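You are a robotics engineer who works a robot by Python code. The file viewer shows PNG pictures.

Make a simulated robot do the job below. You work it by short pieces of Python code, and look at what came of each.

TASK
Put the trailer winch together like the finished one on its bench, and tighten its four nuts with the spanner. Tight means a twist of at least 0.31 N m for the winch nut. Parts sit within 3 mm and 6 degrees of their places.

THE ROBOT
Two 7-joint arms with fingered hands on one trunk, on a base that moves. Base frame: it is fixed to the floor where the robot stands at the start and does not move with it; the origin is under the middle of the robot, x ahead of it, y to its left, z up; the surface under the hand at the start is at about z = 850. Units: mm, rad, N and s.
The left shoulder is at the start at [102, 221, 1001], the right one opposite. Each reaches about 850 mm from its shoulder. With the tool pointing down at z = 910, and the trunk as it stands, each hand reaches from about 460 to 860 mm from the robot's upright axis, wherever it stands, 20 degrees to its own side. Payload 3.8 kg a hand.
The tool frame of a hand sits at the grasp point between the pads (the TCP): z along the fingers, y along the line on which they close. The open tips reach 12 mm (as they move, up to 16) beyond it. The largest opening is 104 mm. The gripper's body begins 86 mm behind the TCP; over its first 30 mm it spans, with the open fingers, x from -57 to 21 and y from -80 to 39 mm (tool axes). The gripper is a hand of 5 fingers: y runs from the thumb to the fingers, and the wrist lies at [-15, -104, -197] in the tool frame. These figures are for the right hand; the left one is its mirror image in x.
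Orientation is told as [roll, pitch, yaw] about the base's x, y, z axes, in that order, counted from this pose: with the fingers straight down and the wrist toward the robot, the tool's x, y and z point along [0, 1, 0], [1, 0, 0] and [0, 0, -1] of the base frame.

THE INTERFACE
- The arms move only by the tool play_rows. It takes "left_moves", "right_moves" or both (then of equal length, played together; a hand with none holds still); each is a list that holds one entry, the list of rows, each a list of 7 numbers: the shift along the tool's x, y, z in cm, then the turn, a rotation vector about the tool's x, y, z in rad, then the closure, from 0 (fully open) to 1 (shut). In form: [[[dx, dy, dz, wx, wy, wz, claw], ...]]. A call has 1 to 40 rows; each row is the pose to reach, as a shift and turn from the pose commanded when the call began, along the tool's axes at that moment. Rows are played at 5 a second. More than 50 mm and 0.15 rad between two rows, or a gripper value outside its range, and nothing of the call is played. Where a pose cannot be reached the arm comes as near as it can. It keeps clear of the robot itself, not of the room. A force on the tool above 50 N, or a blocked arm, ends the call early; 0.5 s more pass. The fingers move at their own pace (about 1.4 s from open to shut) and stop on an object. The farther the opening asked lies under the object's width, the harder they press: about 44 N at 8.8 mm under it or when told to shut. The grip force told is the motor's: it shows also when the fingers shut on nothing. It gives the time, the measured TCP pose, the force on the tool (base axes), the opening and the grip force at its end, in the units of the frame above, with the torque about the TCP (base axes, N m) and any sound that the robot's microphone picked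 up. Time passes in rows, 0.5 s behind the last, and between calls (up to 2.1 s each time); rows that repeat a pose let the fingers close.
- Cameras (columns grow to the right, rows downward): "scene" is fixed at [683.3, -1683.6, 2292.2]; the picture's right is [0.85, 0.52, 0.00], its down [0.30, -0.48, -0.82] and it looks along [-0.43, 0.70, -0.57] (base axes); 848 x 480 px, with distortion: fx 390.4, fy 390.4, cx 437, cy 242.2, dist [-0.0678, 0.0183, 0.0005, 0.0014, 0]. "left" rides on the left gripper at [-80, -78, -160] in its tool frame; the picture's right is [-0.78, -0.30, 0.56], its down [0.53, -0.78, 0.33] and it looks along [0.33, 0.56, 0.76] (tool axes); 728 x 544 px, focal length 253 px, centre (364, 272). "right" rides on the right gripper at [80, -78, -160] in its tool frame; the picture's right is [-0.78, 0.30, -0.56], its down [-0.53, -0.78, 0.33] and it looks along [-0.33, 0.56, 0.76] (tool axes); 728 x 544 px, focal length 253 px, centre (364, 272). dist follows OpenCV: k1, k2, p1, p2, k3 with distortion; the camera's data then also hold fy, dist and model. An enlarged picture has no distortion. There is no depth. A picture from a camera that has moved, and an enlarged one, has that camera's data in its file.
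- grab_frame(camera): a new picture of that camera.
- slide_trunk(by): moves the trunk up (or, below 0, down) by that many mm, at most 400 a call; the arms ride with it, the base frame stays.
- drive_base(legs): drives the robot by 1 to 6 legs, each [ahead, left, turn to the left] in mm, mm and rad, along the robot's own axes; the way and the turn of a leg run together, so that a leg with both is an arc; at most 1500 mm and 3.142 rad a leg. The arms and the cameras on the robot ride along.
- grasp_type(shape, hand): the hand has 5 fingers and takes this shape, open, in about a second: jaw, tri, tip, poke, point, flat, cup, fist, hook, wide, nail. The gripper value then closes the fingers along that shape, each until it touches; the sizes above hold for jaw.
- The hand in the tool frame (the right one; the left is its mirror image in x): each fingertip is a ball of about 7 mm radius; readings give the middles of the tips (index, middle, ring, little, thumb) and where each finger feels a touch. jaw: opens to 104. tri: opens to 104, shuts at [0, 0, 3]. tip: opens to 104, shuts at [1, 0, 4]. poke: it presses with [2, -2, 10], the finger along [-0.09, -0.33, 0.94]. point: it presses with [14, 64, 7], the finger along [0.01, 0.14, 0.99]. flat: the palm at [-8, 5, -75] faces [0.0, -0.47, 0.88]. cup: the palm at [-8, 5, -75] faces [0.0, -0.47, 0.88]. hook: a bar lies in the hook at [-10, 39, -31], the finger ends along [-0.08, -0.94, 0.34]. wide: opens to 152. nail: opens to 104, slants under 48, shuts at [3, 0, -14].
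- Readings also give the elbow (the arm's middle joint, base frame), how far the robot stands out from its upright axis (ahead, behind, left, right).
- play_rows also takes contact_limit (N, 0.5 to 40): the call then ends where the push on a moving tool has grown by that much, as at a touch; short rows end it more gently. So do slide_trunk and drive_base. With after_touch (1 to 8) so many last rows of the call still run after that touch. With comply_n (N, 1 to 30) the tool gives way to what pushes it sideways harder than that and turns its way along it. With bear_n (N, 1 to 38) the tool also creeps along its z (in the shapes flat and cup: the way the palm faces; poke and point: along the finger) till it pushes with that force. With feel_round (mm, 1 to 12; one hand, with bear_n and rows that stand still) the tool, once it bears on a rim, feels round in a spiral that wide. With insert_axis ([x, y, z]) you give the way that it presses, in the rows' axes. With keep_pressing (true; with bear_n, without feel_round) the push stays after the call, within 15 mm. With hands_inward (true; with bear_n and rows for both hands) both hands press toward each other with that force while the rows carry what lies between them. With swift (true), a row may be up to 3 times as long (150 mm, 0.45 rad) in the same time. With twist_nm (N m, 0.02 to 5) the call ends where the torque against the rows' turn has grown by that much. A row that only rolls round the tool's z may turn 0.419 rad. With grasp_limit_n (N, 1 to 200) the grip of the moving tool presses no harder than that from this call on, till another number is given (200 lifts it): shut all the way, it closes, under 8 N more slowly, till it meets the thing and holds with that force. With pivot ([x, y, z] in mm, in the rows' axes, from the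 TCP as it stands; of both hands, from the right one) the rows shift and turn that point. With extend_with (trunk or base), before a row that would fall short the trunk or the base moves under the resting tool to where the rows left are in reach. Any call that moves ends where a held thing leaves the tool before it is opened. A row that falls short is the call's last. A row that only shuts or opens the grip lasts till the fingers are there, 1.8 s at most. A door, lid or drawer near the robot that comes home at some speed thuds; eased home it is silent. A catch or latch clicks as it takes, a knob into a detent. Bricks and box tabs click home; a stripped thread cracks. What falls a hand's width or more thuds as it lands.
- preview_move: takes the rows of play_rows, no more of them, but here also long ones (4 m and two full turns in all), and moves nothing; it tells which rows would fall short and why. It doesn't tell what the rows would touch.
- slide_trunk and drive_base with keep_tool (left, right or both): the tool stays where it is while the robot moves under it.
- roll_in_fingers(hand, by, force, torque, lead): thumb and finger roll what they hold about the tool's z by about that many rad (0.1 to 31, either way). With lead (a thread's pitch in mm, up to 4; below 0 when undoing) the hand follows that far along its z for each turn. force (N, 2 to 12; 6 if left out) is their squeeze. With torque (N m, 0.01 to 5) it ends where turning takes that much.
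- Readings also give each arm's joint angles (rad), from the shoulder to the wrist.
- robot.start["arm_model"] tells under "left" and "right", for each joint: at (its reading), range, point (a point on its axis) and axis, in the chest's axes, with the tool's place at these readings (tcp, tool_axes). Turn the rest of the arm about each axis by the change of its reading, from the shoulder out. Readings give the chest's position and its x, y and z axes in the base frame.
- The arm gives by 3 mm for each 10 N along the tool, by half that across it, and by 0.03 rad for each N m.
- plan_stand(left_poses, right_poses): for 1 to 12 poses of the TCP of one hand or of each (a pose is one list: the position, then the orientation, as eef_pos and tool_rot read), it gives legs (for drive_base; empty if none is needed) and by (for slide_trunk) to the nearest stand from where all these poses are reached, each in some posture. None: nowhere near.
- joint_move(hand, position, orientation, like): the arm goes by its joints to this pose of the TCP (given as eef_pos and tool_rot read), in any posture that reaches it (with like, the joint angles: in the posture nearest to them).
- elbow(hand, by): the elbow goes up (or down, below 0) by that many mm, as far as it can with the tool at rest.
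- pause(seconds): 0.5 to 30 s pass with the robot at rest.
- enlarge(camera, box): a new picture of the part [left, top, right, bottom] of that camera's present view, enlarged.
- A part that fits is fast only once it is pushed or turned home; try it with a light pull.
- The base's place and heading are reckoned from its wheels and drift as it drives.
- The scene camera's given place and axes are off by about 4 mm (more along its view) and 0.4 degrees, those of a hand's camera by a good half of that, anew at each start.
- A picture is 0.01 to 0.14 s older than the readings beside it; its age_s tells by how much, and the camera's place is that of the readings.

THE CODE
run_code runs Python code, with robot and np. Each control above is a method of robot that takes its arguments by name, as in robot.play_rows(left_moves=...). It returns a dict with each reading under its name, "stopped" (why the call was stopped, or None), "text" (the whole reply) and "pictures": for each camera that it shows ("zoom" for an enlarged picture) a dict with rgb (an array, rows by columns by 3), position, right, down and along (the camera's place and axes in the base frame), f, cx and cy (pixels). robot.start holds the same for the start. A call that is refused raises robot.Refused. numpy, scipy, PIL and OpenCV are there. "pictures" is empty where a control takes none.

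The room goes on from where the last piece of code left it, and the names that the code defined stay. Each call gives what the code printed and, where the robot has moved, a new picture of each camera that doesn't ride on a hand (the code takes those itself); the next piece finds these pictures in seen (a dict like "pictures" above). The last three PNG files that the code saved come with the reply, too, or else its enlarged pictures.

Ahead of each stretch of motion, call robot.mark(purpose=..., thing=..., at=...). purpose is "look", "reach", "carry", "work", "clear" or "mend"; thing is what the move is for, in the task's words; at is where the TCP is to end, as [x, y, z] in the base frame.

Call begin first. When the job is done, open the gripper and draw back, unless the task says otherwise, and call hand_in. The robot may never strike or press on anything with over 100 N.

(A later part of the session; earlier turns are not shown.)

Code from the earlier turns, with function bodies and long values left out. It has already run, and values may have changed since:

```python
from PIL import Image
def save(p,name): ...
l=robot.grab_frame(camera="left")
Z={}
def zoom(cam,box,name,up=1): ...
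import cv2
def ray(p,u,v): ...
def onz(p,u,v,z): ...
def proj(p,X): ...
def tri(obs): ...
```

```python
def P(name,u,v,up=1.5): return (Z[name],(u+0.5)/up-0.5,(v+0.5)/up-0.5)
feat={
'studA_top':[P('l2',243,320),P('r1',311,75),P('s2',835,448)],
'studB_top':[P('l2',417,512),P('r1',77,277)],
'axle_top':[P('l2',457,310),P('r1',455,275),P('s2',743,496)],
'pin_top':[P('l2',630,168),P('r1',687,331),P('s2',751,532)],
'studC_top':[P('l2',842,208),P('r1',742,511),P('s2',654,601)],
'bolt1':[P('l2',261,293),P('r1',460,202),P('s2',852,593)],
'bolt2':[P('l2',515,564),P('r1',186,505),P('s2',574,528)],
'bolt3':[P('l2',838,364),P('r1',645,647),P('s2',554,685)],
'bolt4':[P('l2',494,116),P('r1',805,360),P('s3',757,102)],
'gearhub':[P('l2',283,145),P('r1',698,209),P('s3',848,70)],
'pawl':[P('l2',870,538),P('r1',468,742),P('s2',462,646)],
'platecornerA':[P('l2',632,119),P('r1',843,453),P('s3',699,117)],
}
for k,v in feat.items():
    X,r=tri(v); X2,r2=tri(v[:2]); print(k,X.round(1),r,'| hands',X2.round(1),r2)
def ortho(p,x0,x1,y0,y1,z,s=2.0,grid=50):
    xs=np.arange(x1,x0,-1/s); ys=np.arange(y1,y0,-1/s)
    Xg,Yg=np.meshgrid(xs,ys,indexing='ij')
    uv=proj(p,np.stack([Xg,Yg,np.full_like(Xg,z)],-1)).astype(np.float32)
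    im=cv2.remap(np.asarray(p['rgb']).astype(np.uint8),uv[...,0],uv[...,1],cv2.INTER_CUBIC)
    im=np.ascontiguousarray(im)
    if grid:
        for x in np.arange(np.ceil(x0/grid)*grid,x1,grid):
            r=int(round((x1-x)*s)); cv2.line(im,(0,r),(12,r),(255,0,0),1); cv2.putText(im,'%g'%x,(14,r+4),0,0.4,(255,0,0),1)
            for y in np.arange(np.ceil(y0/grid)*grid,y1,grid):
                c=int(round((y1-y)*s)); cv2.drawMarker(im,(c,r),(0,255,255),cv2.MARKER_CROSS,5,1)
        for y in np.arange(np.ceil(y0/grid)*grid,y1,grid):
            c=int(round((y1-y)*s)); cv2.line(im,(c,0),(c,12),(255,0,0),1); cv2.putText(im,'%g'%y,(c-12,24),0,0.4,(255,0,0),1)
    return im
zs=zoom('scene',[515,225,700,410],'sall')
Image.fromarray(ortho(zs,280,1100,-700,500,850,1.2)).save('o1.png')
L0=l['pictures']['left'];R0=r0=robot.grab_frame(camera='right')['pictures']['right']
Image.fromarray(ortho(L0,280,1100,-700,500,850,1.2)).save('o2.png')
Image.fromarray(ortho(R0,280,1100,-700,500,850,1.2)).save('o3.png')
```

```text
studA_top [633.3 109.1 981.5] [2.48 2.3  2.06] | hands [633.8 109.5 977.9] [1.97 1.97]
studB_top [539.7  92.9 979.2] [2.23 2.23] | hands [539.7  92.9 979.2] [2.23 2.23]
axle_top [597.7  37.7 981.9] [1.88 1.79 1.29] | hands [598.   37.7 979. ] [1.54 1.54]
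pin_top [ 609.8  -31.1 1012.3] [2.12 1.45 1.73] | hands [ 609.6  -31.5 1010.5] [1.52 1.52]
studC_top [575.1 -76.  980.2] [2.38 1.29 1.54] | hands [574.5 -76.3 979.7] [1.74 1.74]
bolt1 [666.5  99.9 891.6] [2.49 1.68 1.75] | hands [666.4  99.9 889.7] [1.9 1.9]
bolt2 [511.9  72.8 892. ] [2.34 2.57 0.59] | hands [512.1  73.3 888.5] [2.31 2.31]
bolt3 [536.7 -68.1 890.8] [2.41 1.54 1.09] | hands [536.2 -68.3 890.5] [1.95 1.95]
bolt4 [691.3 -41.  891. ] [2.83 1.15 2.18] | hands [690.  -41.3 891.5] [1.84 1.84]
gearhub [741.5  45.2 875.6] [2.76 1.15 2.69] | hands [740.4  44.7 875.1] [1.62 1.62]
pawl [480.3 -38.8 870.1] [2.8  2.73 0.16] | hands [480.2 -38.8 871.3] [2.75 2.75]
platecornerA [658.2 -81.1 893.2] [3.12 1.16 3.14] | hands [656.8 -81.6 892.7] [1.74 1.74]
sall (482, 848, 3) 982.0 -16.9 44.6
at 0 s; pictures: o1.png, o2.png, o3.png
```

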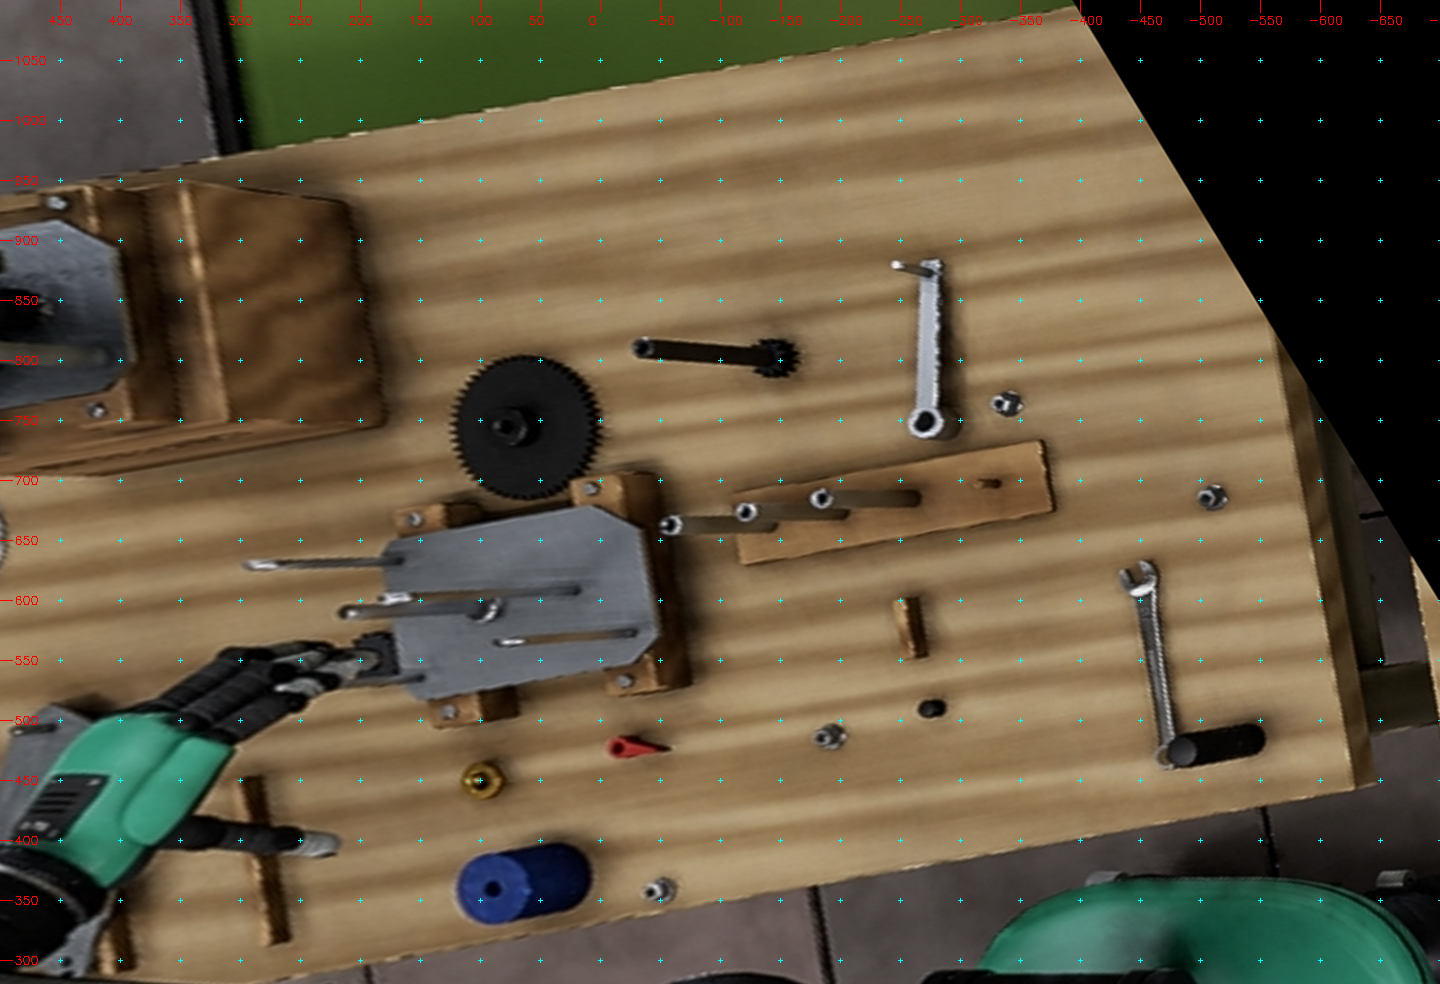

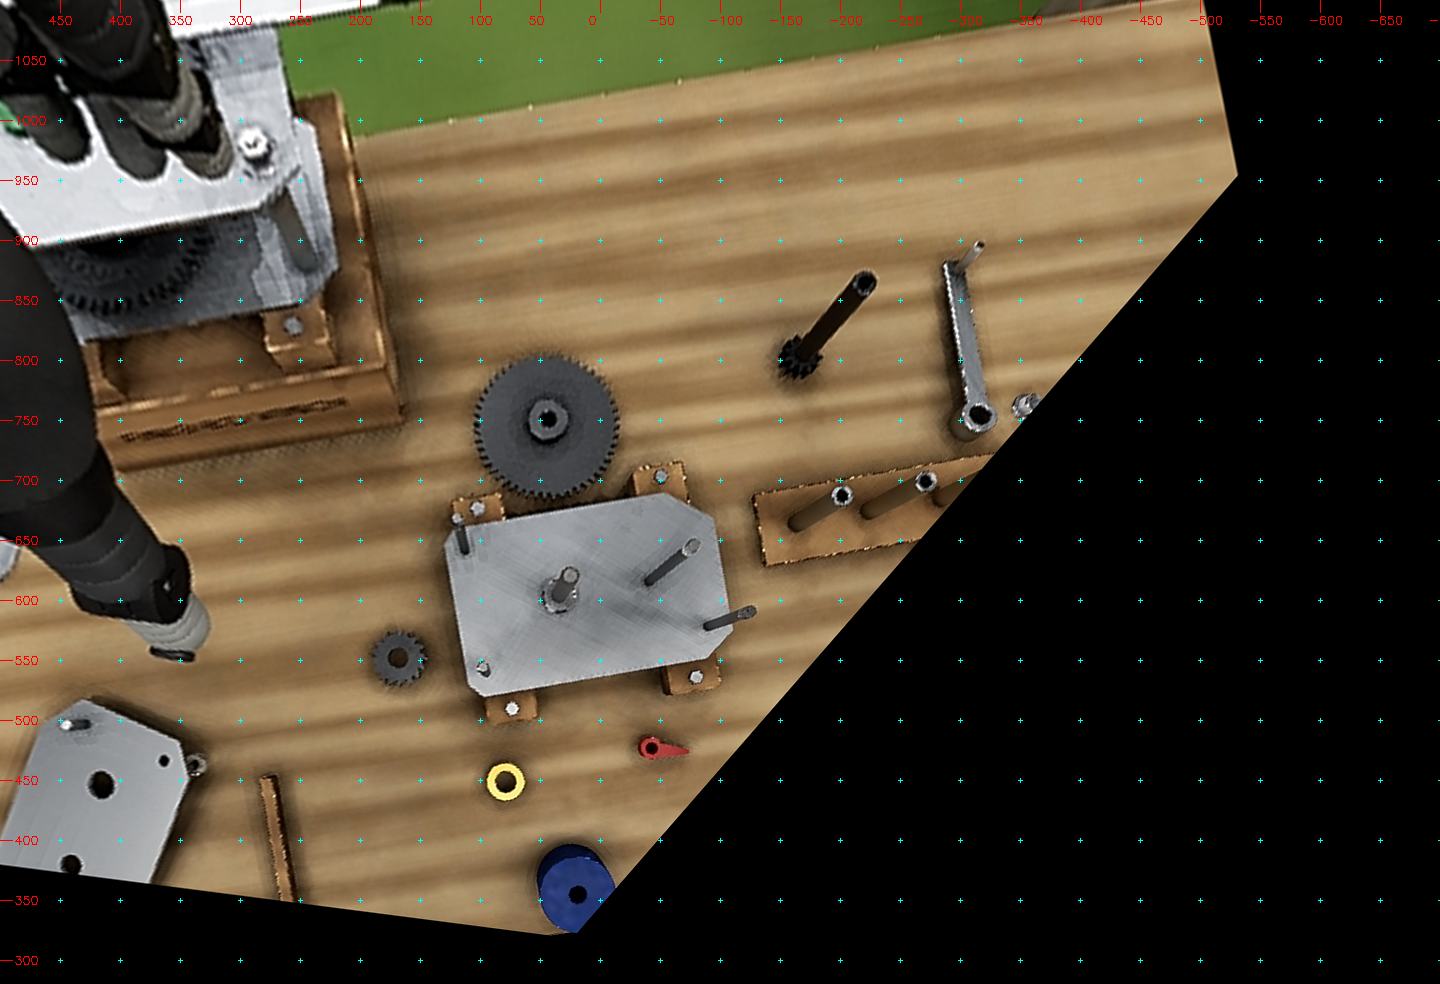

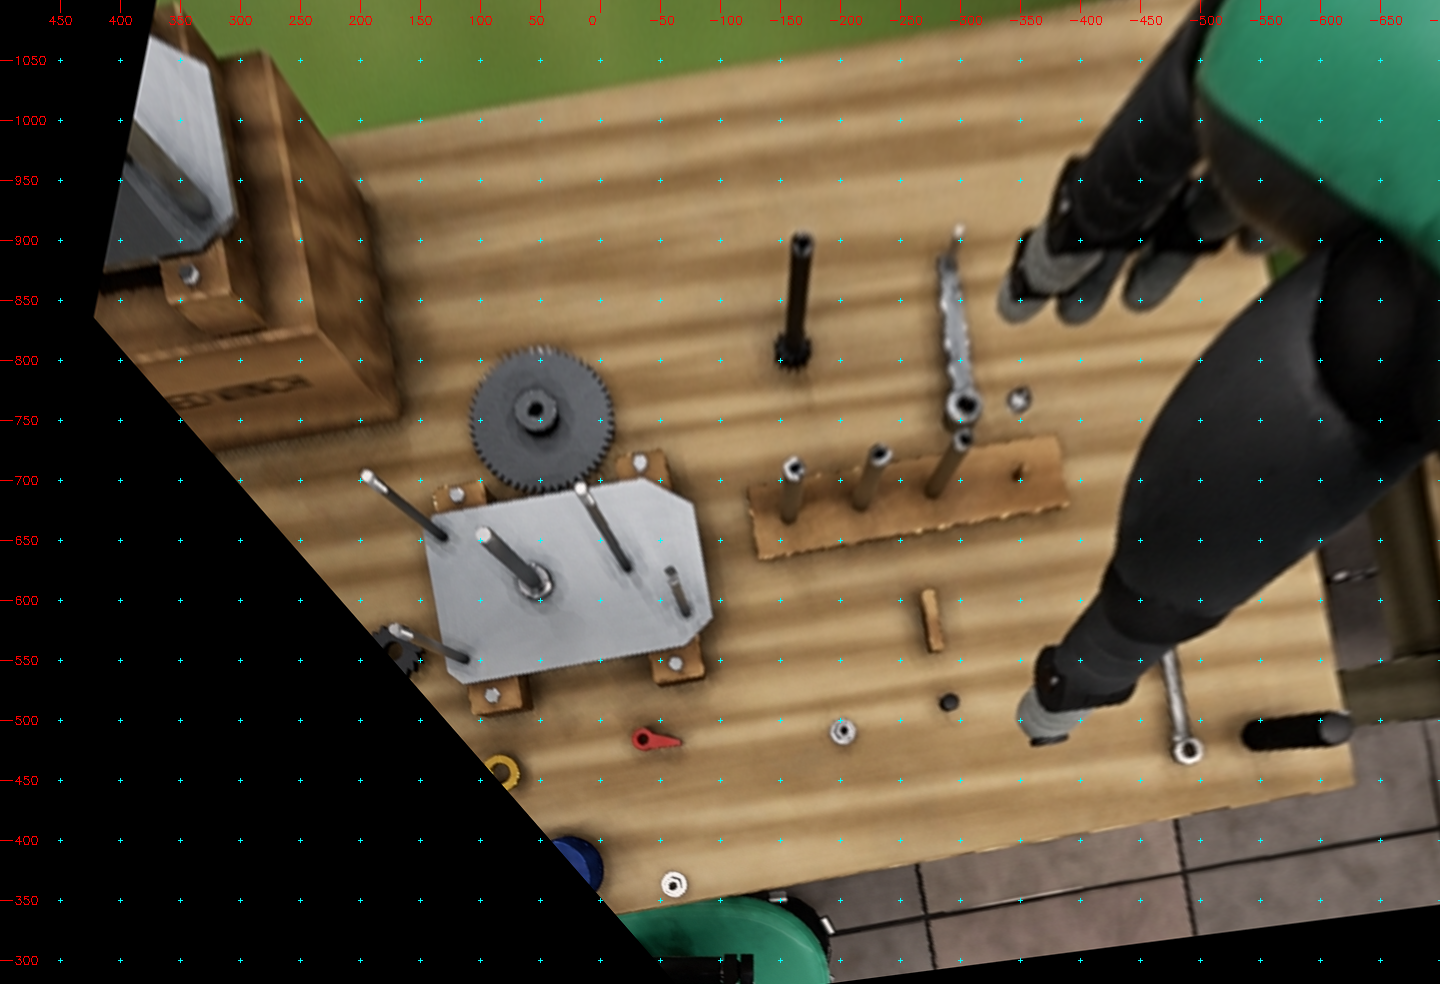

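```python
import time
feat2={
'm_nutC_top':[P('s5',496,348),P('l5',700,495)],
'm_bolt':[P('s5',293,511),P('l1',679,524),P('r5',425,193)],
'm_grip_top':[P('s5',762,305),P('l1',553,64)],
'm_corner':[P('s5',400,598),P('l5',1048,640),P('r5',683,250)],
'm_blockfoot':[P('s1',340,607),P('l1',858,553),P('r5',718,762)],
'spacer1':[P('s3',693,144),P('r2',418,227)],
'spacer2':[P('s3',688,205),P('r2',503,265)],
'spacer3':[P('s3',686,270),P('r2',581,298)],
'pinion':[P('s3',916,202),P('r2',522,73)],
'crankhub':[P('s3',755,391),P('r2',594,272)],
'crankpin':[P('s3',976,455),P('r2',638,152)],
'nut1':[P('s3',401,158),P('r2',303,540)],
'cap':[P('s3',397,250),P('r2',451,559)],
'grip':[P('s3',243,440),P('r2',792,748)],
'nut3':[P('s3',759,471),P('r2',638,295)],
'nut0':[P('s2',252,601),P('r6',281,609)],
'drum':[P('s2',324,480),P('l6',952,605)],
'brass':[P('s2',472,521),P('l6',379,247)],
'disc':[P('s1',288,209),P('l3',196,199)],
'coverpin':[P('s6',857,324),P('l3',411,474)],
}
for k,v in feat2.items():
    X,r=tri(v); print(k,X.round(1),r)
print(robot.start['text'][-1500:])
print([m for m in dir(robot) if not m.startswith('_')])
```

```text
m_nutC_top [ 788.   203.4 1080.8] [2.15 2.15]
m_bolt [750.  210.1 991. ] [3.24 2.39 2.34]
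m_grip_top [ 844.8  127.  1169. ] [3.83 3.83]
m_corner [787.  183.1 989.3] [3.21 2.94 2.13]
m_blockfoot [746.6 161.6 859.1] [3.24 2.42 2.35]
spacer1 [ 663.3 -157.2  935.9] [0.77 0.77]
spacer2 [ 673.1 -215.   934.8] [0.59 0.59]
spacer3 [ 684.5 -273.5  934.4] [0.85 0.85]
pinion [ 799.7 -159.4  956.6] [1.87 1.87]
crankhub [ 745.5 -295.6  876.9] [1.02 1.02]
crankpin [ 872.8 -285.8  886.2] [2.36 2.36]
nut1 [ 488.7 -200.7  866.1] [0.76 0.76]
cap [ 511.9 -286.9  865.9] [0.48 0.48]
grip [ 484.7 -541.9  921.9] [1.25 1.25]
nut3 [ 760.9 -345.8  862.2] [1.6 1.6]
nut0 [362.9 -63.6 867.8] [1.81 1.81]
drum [370.7  24.8 903.1] [0.34 0.34]
brass [451.8  78.7 867.3] [1.43 1.43]
disc [651.4 518.8 878.6] [1.82 1.82]
coverpin [497.1 410.2 901.4] [0.52 0.52]
time: 0.0
left_eef_pos: [595.8, 162.4, 1232.7]
left_tool_rot: [-0.001, 0.002, -0.001]
left_wrist_force: [0.2, -1.2, 0.0]
left_wrist_torque: [-0.02, 0.0, 0.0]
left_gripper_width: 103.8
left_gripper_force: 0.1
left_shape: jaw
left_fingertips: [[-6.4, 58.5, 3.3], [11.3, 58.8, 3.5], [27.7, 59.7, -0.7], [43.3, 56.9, -18.4], [-0.3, -58.7, 1.9]]
left_joint angles: [2.419, 0.304, -0.853, 0.927, 1.023, -2.011, 0.452]
left_elbow: [340.0, 285.2, 1159.0]
right_eef_pos: [522.8, -209.2, 1176.3]
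right_tool_rot: [0.001, 0.003, 0.0]
right_wrist_force: [1.0, -0.8, -0.6]
right_wrist_torque: [0.02, -0.01, -0.02]
right_gripper_width: 103.4
right_gripper_force: 0.1
right_shape: jaw
right_fingertips: [[6.7, 57.6, 2.2], [-10.5, 59.0, 4.0], [-27.8, 59.2, 0.7], [-42.8, 57.5, -19.3], [0.1, -58.6, 2.0]]
right_joint angles: [2.363, 0.737, -0.998, 1.529, -1.738, 2.009, -2.426]
right_elbow: [301.9, -397.6, 1116.9]
trunk travel left (down, up): [-100.0, 356.0]
robot x, y, heading: [4.2, 2.3, -0.001]
stands out: [672.0, 316.0, 365.0, 478.0]
chest position: [64.1, 0.5, 1014.4]
chest axes: [[0.9458, 0.0, -0.3246], [0.0, 1.0, 0.0], [0.3246, 0.0, 0.9458]]
['Refused', 'start']
at 0 s; pictures: none, as the robot has not moved
```

```python
lib = r'''
from scipy.spatial.transform import Rotation as Rot, Slerp
from scipy.optimize import least_squares
from scipy.interpolate import PchipInterpolator
np.set_printoptions(suppress=True,linewidth=200,precision=3)
RB=np.array([[0,1,0],[1,0,0],[0,0,-1.]])
def Rm(roll=0,pitch=0,yaw=0): return Rot.from_euler('xyz',[roll,pitch,yaw]).as_matrix()@RB
def Rd(yaw=0,pitch=0,roll=0): return Rm(np.radians(roll),np.radians(pitch),np.radians(yaw))
def rpy(R): return Rot.from_matrix(R@RB.T).as_euler('xyz')
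def rv(R): return Rot.from_matrix(R).as_rotvec()
def Rv(v): return Rot.from_rotvec(v).as_matrix()
def Rz(a): return Rv([0,0,np.radians(a)])
A=lambda *a: np.array(a,float)
AM=robot.start['arm_model']
def fk(h,q,full=False):
    m=AM[h]; R=np.eye(3); t=np.zeros(3); pts=[]
    for i in range(7):
        a=np.array(m['axis'][i]); a=a/np.linalg.norm(a); p=np.array(m['point'][i])
        pts.append(R@p+t)
        Ri=Rv(a*(q[i]-m['at'][i])); t=R@(p-Ri@p)+t; R=R@Ri
    out=(R@np.array(m['tcp'])+t, R@np.array(m['tool_axes']).T)
    return out+(pts,) if full else out
def chest(st=None):
    st=st or S; return np.array(st['chest position']), np.array(st['chest axes']).T
def ik(h,p,R,q0=None,ch=None):
    c,C=ch or chest(); pl=C.T@(np.array(p)-c); Rl=C.T@R
    lo,hi=np.array(AM[h]['range']).T
    q0=np.clip(np.array(S[h+'_joint angles'] if q0 is None else q0),lo+1e-3,hi-1e-3)
    def f(q):
        a,b=fk(h,q); return np.r_[(a-pl),200*rv(b@Rl.T),0.3*(q-q0)]
    r=least_squares(f,q0,bounds=(lo,hi),max_nfev=60)
    return r.x,np.linalg.norm(r.fun[:3]),np.linalg.norm(r.fun[3:6])/200
def meas(h,st=None):
    st=st or S; return np.array(st[h+'_eef_pos'],float),Rm(*st[h+'_tool_rot'])
def upd(r):
    global S
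    S={**S,**{k:v for k,v in r.items() if k not in('pictures',)}}; LOG.append({k:v for k,v in r.items() if k!='pictures'}); return r
def show(h=None,extra=False):
    if S.get('stopped'): print('STOPPED:',S['stopped'])
    for hh in ([h] if h else ['left','right']):
        print(hh,'pos',S[hh+'_eef_pos'],'rpy',np.degrees(S[hh+'_tool_rot']).round(1),'F',S[hh+'_wrist_force'],'T',S[hh+'_wrist_torque'],'w',S[hh+'_gripper_width'],'gf',S[hh+'_gripper_force'],'q',S[hh+'_joint angles'])
    skip=('time','left_','right_','trunk travel','robot x','stands out','chest ')
    for ln in S['text'].split('\n'):
        if extra or not ln.startswith(skip) or 'touch' in ln or 'mean' in ln: print('   |',ln)
def cl(w,full=104.): return float(np.clip(1-w/full,0,1))
def torows(h,poses):
    p0,R0_,c0=CMD[h]; rows=[]
    for p,R,c in poses:
        rows.append([*(R0_.T@(np.array(p)-p0)/10),*rv(R0_.T@R),float(np.clip(c,0,1))])
    return [[float(round(x,5)) for x in r_] for r_ in rows]
def path(h,wps,v=180.,w=0.6,n=None,ease=True,start=None,blend=25.):
    """wps: list of (p,R,c); None keeps the last. corners are rounded. v mm/s, w rad/s"""
    p,R,c=start or CMD[h]; W=[(np.array(p,float),R,c)]
    for wp in wps:
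        wp=tuple(wp)+(None,)*(3-len(wp))
        W.append((np.array(wp[0],float) if wp[0] is not None else W[-1][0], wp[1] if wp[1] is not None else W[-1][1], wp[2] if wp[2] is not None else W[-1][2]))
    T=[0]
    for a,b in zip(W,W[1:]):
        T.append(T[-1]+max(np.linalg.norm(b[0]-a[0])/v,np.linalg.norm(rv(b[1]@a[1].T))/w,abs(b[2]-a[2])*1.2,1e-3))
    T=np.array(T); sl=Slerp(T,Rot.from_matrix([x[1] for x in W])); PP=np.array([x[0] for x in W]); CC=np.array([x[2] for x in W])
    tot=T[-1]; ta=min(0.5,tot) if ease else 0
    N=n or max(1,int(np.ceil((tot+ta)*5-1e-6)))
    out=[]
    for i in range(1,N+1):
        t=(tot+ta)*i/N
        if ta>0:
            s= t*t/(2*ta) if t<ta else (tot-(tot+ta-t)**2/(2*ta) if t>tot else t-ta/2)
        else: s=t
        s=min(max(s,0),tot); hw=min(blend/v,s,tot-s)
        ss=np.clip(s+np.linspace(-hw,hw,7),0,tot)
        pp=np.mean([[np.interp(x,T,PP[:,k]) for k in range(3)] for x in ss],0)
        out.append((pp,sl(ss).mean().as_matrix(),float(np.interp(s,T,CC))))
    out[-1]=W[-1]
    return out
def resync(h):
    p,R=meas(h); CMD[h]=(p,R,CMD[h][2])
def play(L=None,R=None,**kw):
    seq={k:list(v) for k,v in (('left',L),('right',R)) if v}
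    n=max(len(v) for v in seq.values())
    for k in seq: seq[k]+= [seq[k][-1]]*(n-len(seq[k]))
    i=0
    while i<n:
        j=n if n-i<=40 else i+min(40,(n-i+1)//2 if n-i<=80 else 40)
        args={k+'_moves':[torows(k,v[i:j])] for k,v in seq.items()}
        r=upd(robot.play_rows(**args,**kw))
        for k,v in seq.items(): CMD[k]=v[j-1]
        if r['stopped'] or 'bear_n' in kw or 'comply_n' in kw:
            for k in seq: resync(k)
        if r['stopped']: break
        i=j
    return r
def go(h,wps,v=180.,w=0.6,hold=0,n=None,ease=True,blend=25.,**kw):
    ps=path(h,wps,v,w,n=n,ease=ease,blend=blend); ps+= [ps[-1]]*hold
    return play(**{'L' if h=='left' else 'R':ps},**kw)
def prev(h,wps):
    p,R,c=CMD[h]; ps=[]
    for wp in wps:
        wp=tuple(wp)+(None,)*(3-len(wp)); p=p if wp[0] is None else np.array(wp[0],float); R=R if wp[1] is None else wp[1]; ps.append((p,R,c))
    r=robot.preview_move(**{h+'_moves':[torows(h,ps)]}); return r['text']
def mark(purpose,thing,at): robot.mark(purpose=purpose,thing=thing,at=[float(round(x,1)) for x in at])
'''
open('lib.py','w').write(lib); exec(lib)
S={k:v for k,v in robot.start.items() if k!='pictures'}; LOG=[]
CMD={h:(*meas(h),0.0) for h in ('left','right')}
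for h in CMD:
    CMD[h]=(CMD[h][0],Rd(),0.0)
    c,C=chest(); a,b=fk(h,S[h+'_joint angles']); print(c+C@a, rpy(C@b))
tests={'left':[(460,337,870),(410,430,885),(651,519,875),(552,168,865),(452,79,865),(371,25,890),(741,45,875),(598,38,1000),(598,38,900)],
'right':[(363,-63,865),(480,-39,865),(489,-201,865),(512,-287,865),(485,-542,900),(800,-159,940),(746,-296,875),(761,-346,865),(686,-525,865),(550,-470,863),(610,-31,1020),(633,109,985),(540,93,985),(575,-76,985),(371,25,890),(741,45,875),(552,168,865)]}
for h in tests:
    for p in tests[h]:
        s=''
        for yaw in range(-90,91,15):
            q,e,er=ik(h,p,Rd(yaw)); s+=' %4d'%yaw if e<2 and er<0.01 else '    .'
        print(h,p,s)
```

```text
[ 595.225  162.996 1233.802] [-0.     0.001 -0.   ]
[ 521.748 -208.985 1177.321] [0.001 0.002 0.001]
left (460, 337, 870)   -90  -75  -60  -45  -30  -15    0   15   30   45   60   75   90
left (410, 430, 885)   -90  -75  -60  -45  -30  -15    0   15   30   45   60   75   90
left (651, 519, 875)     .    .    .  -45  -30  -15    0   15   30   45   60   75   90
left (552, 168, 865)   -90  -75  -60  -45  -30  -15    0   15   30   45   60   75   90
left (452, 79, 865)   -90  -75  -60  -45  -30  -15    0   15   30   45   60   75   90
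left (371, 25, 890)   -90  -75  -60  -45    .  -15    0   15   30   45   60   75   90
left (741, 45, 875)     .    .  -60  -45  -30  -15    0   15   30   45    .    .    .
left (598, 38, 1000)   -90  -75  -60  -45  -30  -15    0   15   30   45   60   75   90
left (598, 38, 900)   -90  -75  -60  -45  -30  -15    0   15   30   45   60   75   90
right (363, -63, 865)   -90  -75  -60  -45  -30    .    .    .    .    .    .    .    .
right (480, -39, 865)   -90  -75  -60  -45  -30  -15    0   15   30   45   60    .    .
right (489, -201, 865)   -90  -75  -60  -45  -30  -15    0   15   30    .    .    .    .
right (512, -287, 865)   -90  -75  -60  -45  -30  -15    0   15    .    .    .    .    .
right (485, -542, 900)   -90  -75  -60  -45  -30  -15    .    .    .   45   60   75   90
right (800, -159, 940)     .    .    .    .  -30  -15    0    .    .    .    .    .    .
right (746, -296, 875)     .  -75  -60  -45  -30  -15    0    .    .    .    .    .    .
right (761, -346, 865)     .  -75  -60  -45  -30  -15    0    .    .    .    .    .    .
right (686, -525, 865)   -90  -75  -60  -45  -30  -15    .    .    .    .    .    .    .
right (550, -470, 863)   -90  -75  -60  -45  -30  -15    0    .    .   45   60   75   90
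right (610, -31, 1020)   -90  -75  -60  -45  -30  -15    0   15   30   45    .    .    .
right (633, 109, 985)     .    .    .    .  -30  -15    0   15   30   45    .    .    .
right (540, 93, 985)     .  -75  -60  -45  -30  -15    0   15   30   45   60    .    .
right (575, -76, 985)   -90  -75  -60  -45  -30  -15    0   15   30   45    .    .    .
right (371, 25, 890)   -90  -75  -60  -45  -30  -15    0   15   30   45   60   75    .
right (741, 45, 875)     .    .    .    .  -30  -15    0   15   30    .    .    .    .
right (552, 168, 865)     .    .    .  -45  -30  -15    0   15   30   45   60    .    .
at 0 s; pictures: none, as the robot has not moved
```

```python
print(prev('left',[((560,400,1160),Rd(0))]))
print(prev('left',[((560,400,1160),Rd(0)),((590,350,960),Rd(0,-30))]))
```

```text
every row is in reach
left fingertips at the last pose, as now bent (base frame): [[618.0, 394.0, 1158.0], [619.0, 411.0, 1157.0], [620.0, 428.0, 1161.0], [617.0, 443.0, 1180.0], [501.0, 400.0, 1159.0]]
every row is in reach
left fingertips at the last pose, as now bent (base frame): [[642.0, 344.0, 987.0], [643.0, 361.0, 987.0], [642.0, 378.0, 991.0], [630.0, 393.0, 1006.0], [540.0, 350.0, 929.0]]
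at 0 s; pictures: scene
```

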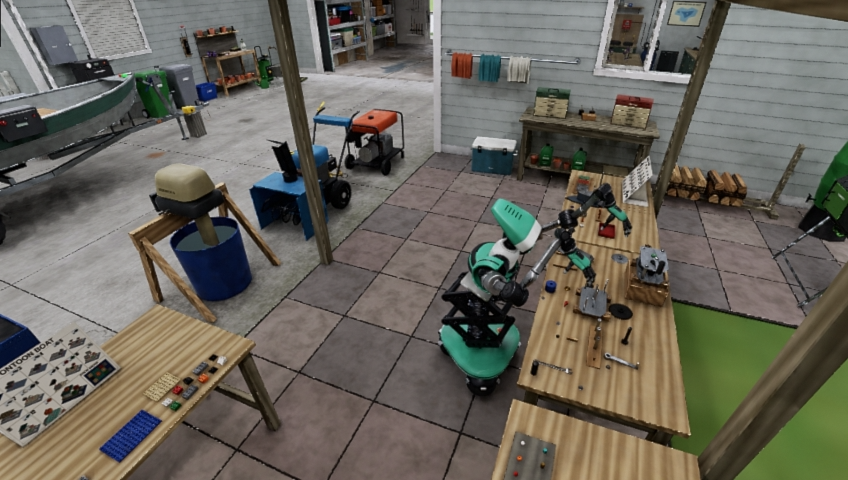

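```python
lib2=r'''
CAMN={}
def campic(cam):
    p=robot.grab_frame(camera=cam)['pictures'][cam]; CAMN[cam]=p; return p
def tag(p,cam):
    p=dict(p); p['cam']=cam
    if cam!='scene': p['tool']=meas(cam); p['tips']=np.array(S[cam+'_fingertips'])
    return p
def zat(cam,X,half_mm,name=None,up=1.5,fresh=False,save=True):
    """enlarged picture round the point X"""
    if fresh or cam not in CAMN or CAMN.get(cam+'_t')!=S['time']:
        campic(cam); CAMN[cam+'_t']=S['time']
    p=CAMN[cam]; H,W=p['rgb'].shape[:2]
    pts=np.array(X,float)+half_mm*np.vstack([np.eye(3),-np.eye(3)])
    uv=proj(p,pts)
    if cam=='scene':
        x=(uv[:,0]-p['cx'])/p['f']; y=(uv[:,1]-p['cy'])/p['f']; r2=x*x+y*y; k=1-0.0678*r2+0.0183*r2*r2
        uv=np.stack([p['cx']+p['f']*x*k,p['cy']+p['f']*y*k],-1)
    c=(uv.max(0)+uv.min(0))/2; hw=max((uv.max(0)-uv.min(0))[0]/2,(uv.max(0)-uv.min(0))[1]/2*W/H,W/12.); hw=min(hw,W/2-1); hh=hw*H/W
    c=np.clip(c,[hw,hh],[W-hw,H-hh])
    box=[int(round(c[0]-hw)),int(round(c[1]-hh)),int(round(c[0]+hw)),int(round(c[1]+hh))]
    z=tag(robot.enlarge(camera=cam,box=box)['pictures']['zoom'],cam)
    if name:
        Z[name]=z
        if save:
            im=Image.fromarray(np.asarray(z['rgb']).astype(np.uint8)); im.resize((int(im.width*up),int(im.height*up)),Image.LANCZOS).save(name+'.png')
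    return z
def full(cam,name,up=1.5,save=True):
    z=tag(campic(cam),cam); Z[name]=z
    if save:
        im=Image.fromarray(np.asarray(z['rgb']).astype(np.uint8)); im.resize((int(im.width*up),int(im.height*up)),Image.LANCZOS).save(name+'.png')
    return z
def inview(cam,X,m=15):
    p=CAMN[cam]; uv=proj(p,X); H,W=p['rgb'].shape[:2]
    return (np.array(X)-p['position'])@p['along']>20 and m<uv[0]<W-m and m<uv[1]<H-m
def montage(ims,name,cols=4,labels=None):
    h=max(i.shape[0] for i in ims); w=max(i.shape[1] for i in ims); rows=-(-len(ims)//cols)
    M=np.zeros((rows*h,min(cols,len(ims))*w,3),np.uint8)
    for k,i in enumerate(ims):
        i=np.ascontiguousarray(i)
        if labels: cv2.putText(i,str(labels[k]),(3,i.shape[0]-5),0,0.45,(255,255,0),1)
        M[k//cols*h:k//cols*h+i.shape[0],k%cols*w:k%cols*w+i.shape[1]]=i
    Image.fromarray(M).save(name+'.png')
'''
open('lib2.py','w').write(lib2); exec(lib2)
F0={'studA':(633.5,109.3,980),'studB':(540,93,980),'axle':(598,37.7,981),'pin':(609.7,-31.3,1011),'studC':(575,-76,980),
'bolt1':(666.4,99.9,891),'bolt2':(512,73,891),'bolt3':(536.5,-68,891),'bolt4':(690.5,-41,891),'gear':(741,45,875.5)}
VIEW={}
def calviews(cam,vn,feats=None):
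    campic(cam); CAMN[cam+'_t']=S['time']; VIEW[vn]={}
    for k,X in (feats or F0).items():
        if inview(cam,X): VIEW[vn][k]=zat(cam,X,12)
calviews('left','L0'); calviews('right','R0')
ims=[];lb=[]
for vn in ('L0','R0'):
    for k,z in VIEW[vn].items():
        X=F0[k]; ims.append(ortho(z,X[0]-14,X[0]+14,X[1]-14,X[1]+14,X[2],10,0)); lb.append(vn+k)
montage(ims,'m',5,lb)
PARTS={'spacer1':(663.3,-157.2,935.5),'spacer2':(673.1,-215,935.5),'spacer3':(684.5,-273.5,935.5),'pinion':(799.7,-159.4,956.6),'crankhub':(745.5,-295.6,877),'crankpin':(872.8,-285.8,886),'nut1':(488.7,-200.7,866),'cap':(511.9,-286.9,866),'grip':(484.7,-541.9,922),'nut3':(760.9,-345.8,866),'nut0':(362.9,-63.6,867),'drum':(370.7,24.8,903),'brass':(451.8,78.7,866),'disc':(651.4,518.8,878),'coverpin':(497.1,410.2,901),'pawl':(480.2,-38.8,868),'ratchet':(552,168,866),'washer':(463,337,863)}
calviews('left','L0p',PARTS); calviews('right','R0p',PARTS)
print(VIEW['L0p'].keys(),VIEW['R0p'].keys())
```

```text
dict_keys(['spacer1', 'spacer2', 'pinion', 'crankhub', 'crankpin', 'drum', 'brass', 'disc', 'coverpin', 'pawl', 'ratchet', 'washer']) dict_keys(['spacer1', 'spacer2', 'spacer3', 'pinion', 'crankhub', 'crankpin', 'nut1', 'cap', 'grip', 'nut3', 'nut0', 'pawl'])
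at 0 s; pictures: m.png
```

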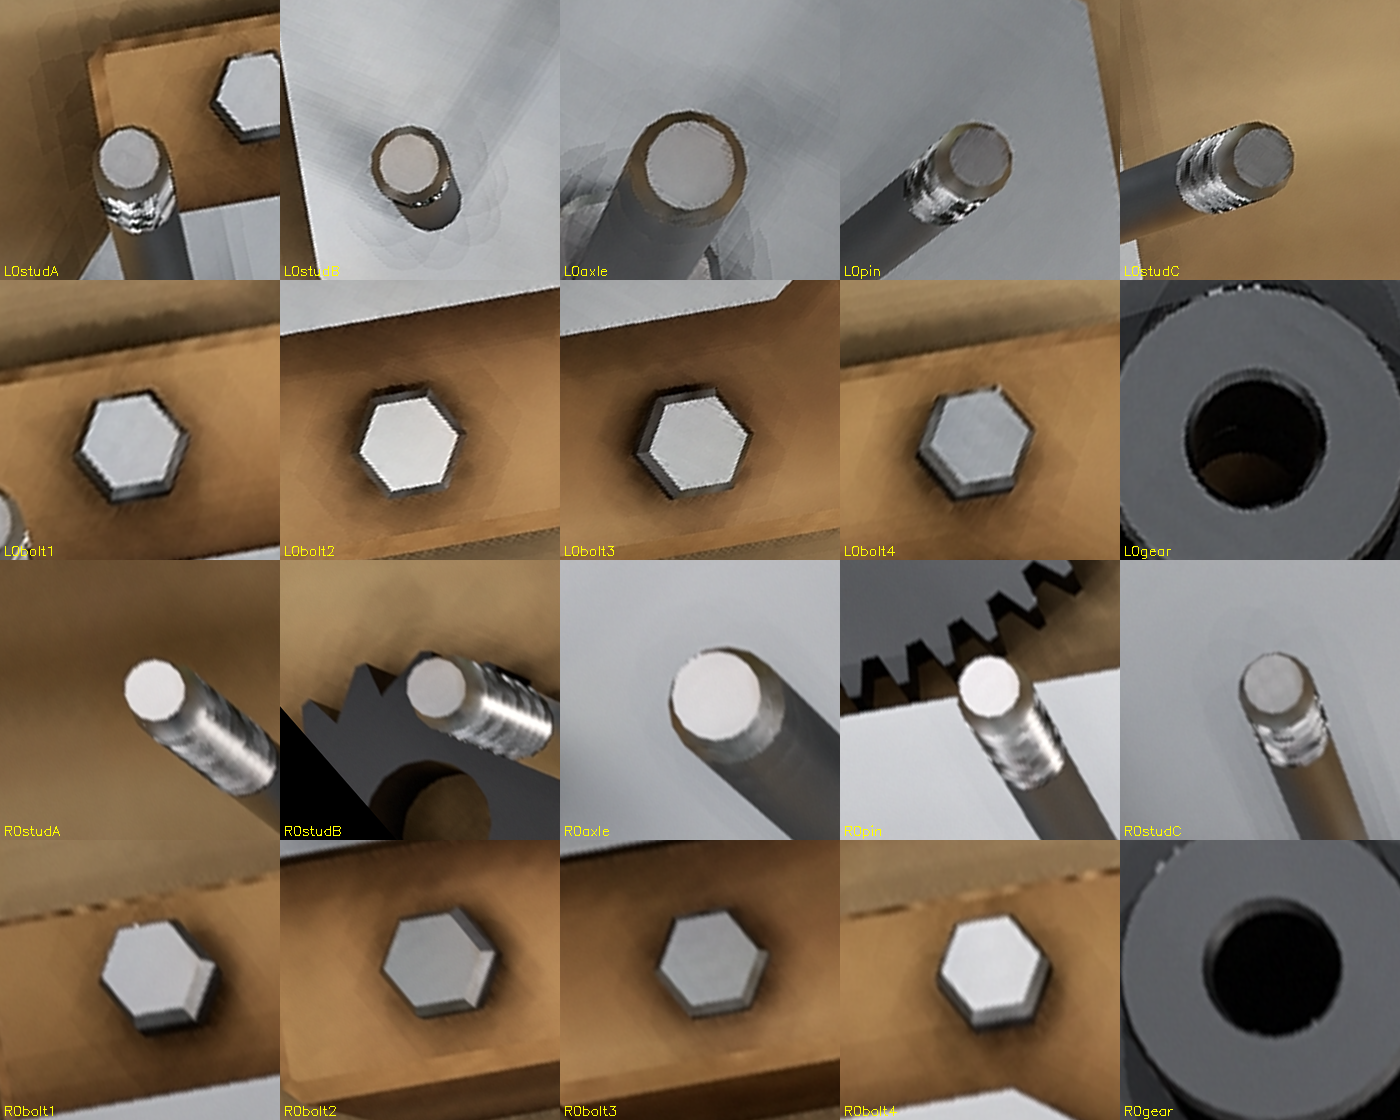

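```python
OBS=[]  # (view name, feature, picture, u, v)
def addobs(vn,k,c,r,X=None,half=14,s=10,z=None):
    X=F0[k] if X is None else X; z=z or VIEW[vn][k]
    Y=A(X[0]+half-r/s,X[1]+half-c/s,X[2]); u,v=proj(z,Y); OBS.append((vn,k,z,u,v))
for k,cr in zip(F0,[(130,158),(129,164),(129,164),(139,156),(142,157),(130,160),(129,161),(140,161),(140,157),(135,157)]): addobs('L0',k,*cr)
for k,cr in zip(F0,[(155,130),(156,128),(156,136),(149,126),(157,123),(151,126),(153,119),(149,117),(150,120),(152,128)]): addobs('R0',k,*cr)
mark('look','finished winch',(560,400,1160))
go('left',[((560,400,1160),Rd(0))]); show()
full('left','l1f'); zat('left',(835,265,1075),90,'l1w'); zat('left',(420,430,880),110,'l1c')
```

```text
left pos [558.9, 399.6, 1159.4] rpy [-0.1  0.1 -0.1] F [-0.7, -1.2, -0.5] T [0.01, 0.0, 0.01] w 103.8 gf 0.0 q [2.379, 0.99, -1.086, 1.248, 1.368, -1.864, 0.206]
right pos [522.3, -209.5, 1176.4] rpy [0.1 0.2 0. ] F [1.2, -0.4, 0.6] T [-0.03, 0.0, -0.01] w 103.4 gf 0.1 q [2.365, 0.738, -0.997, 1.531, -1.738, 2.011, -2.426]
   | left joints allow a turn about the tool's z of: [1.047, -1.571]
at 2 s; pictures: scene, l1f.png, l1w.png, l1c.png
```

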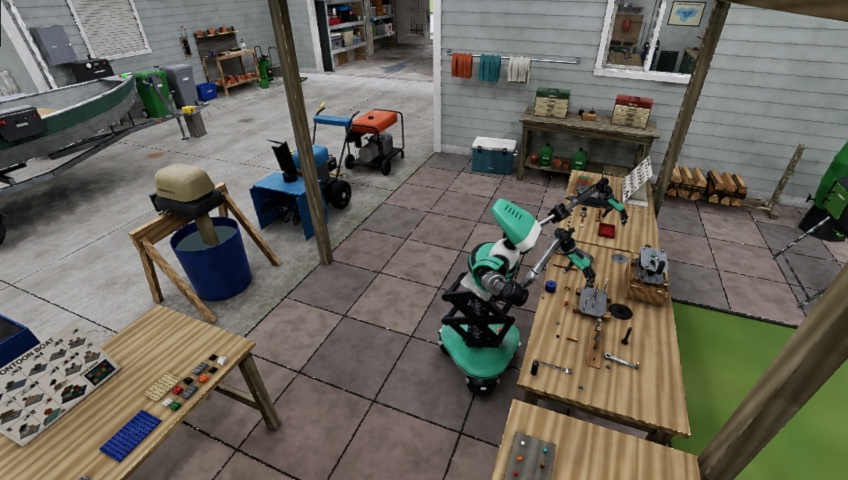

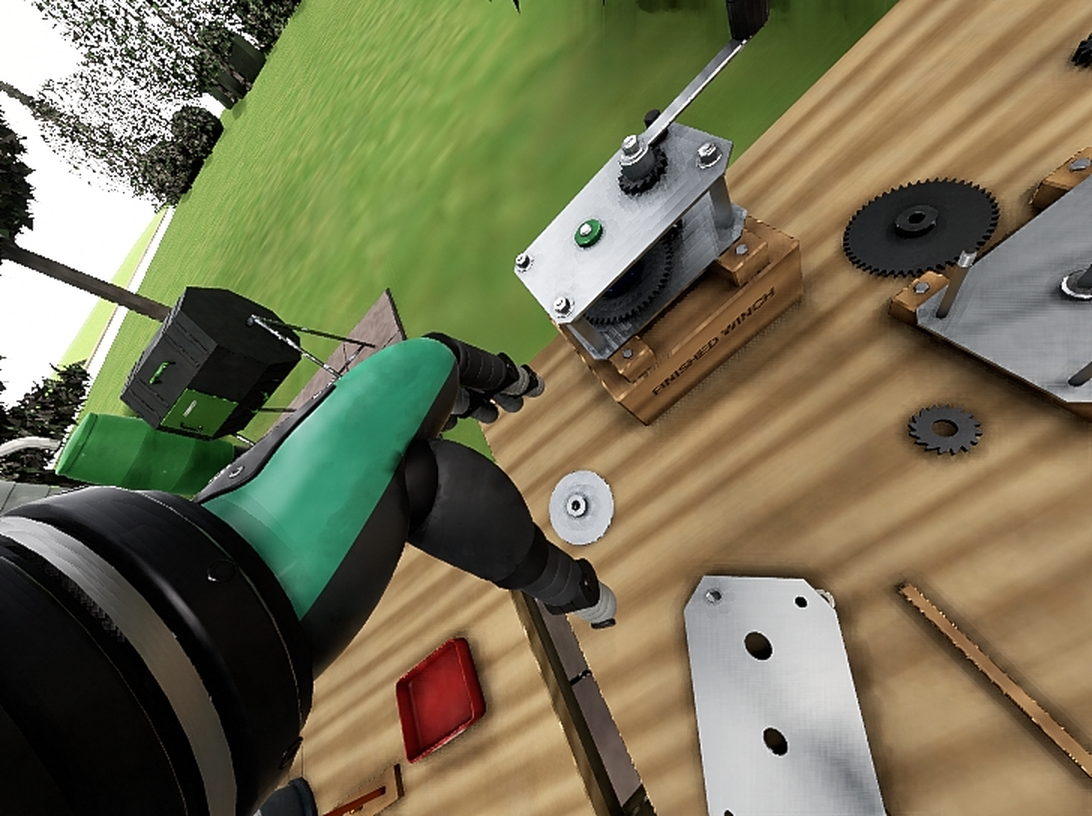

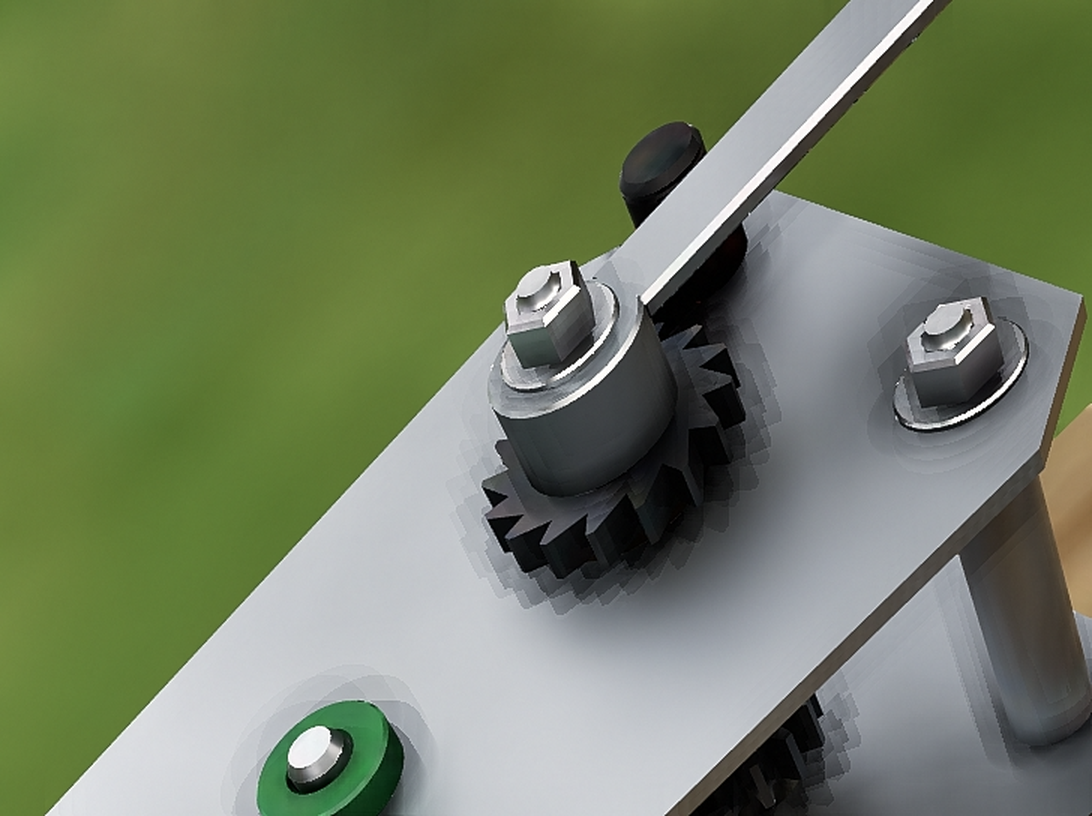

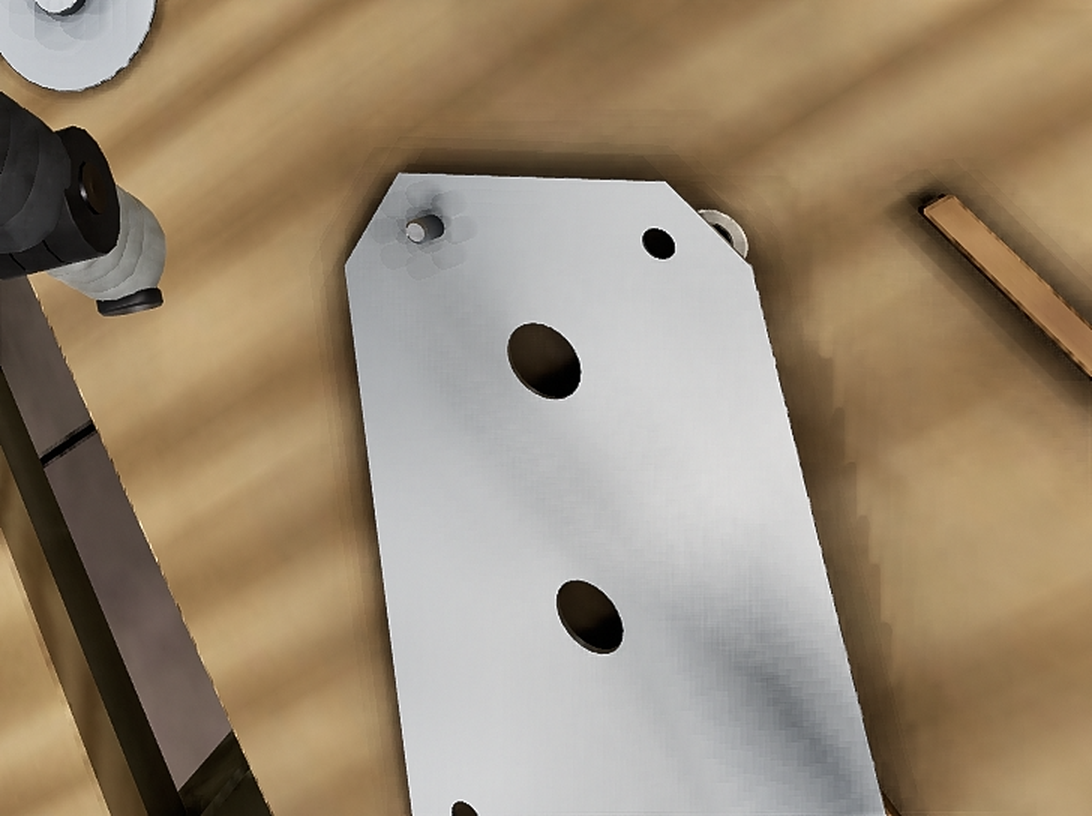

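```python
calviews('left','L1'); calviews('left','L1p',PARTS)
print(VIEW['L1'].keys(),VIEW['L1p'].keys())
z=zat('left',(820,290,1040),150,'l1m')
zc=zat('left',(410,420,880),150,'l1c2',save=False)
Image.fromarray(ortho(zc,290,550,280,560,880,4,20)).save('o1.png')
ims=[];lb=[]
for vn in ('L1',):
    for k,z in VIEW[vn].items():
        X=F0[k]; ims.append(ortho(z,X[0]-14,X[0]+14,X[1]-14,X[1]+14,X[2],10,0)); lb.append(vn+k)
montage(ims,'m',5,lb)
```

```text
dict_keys(['studA', 'bolt1', 'gear']) dict_keys(['disc', 'coverpin', 'ratchet', 'washer'])
at 2 s; pictures: l1m.png, o1.png, m.png
```

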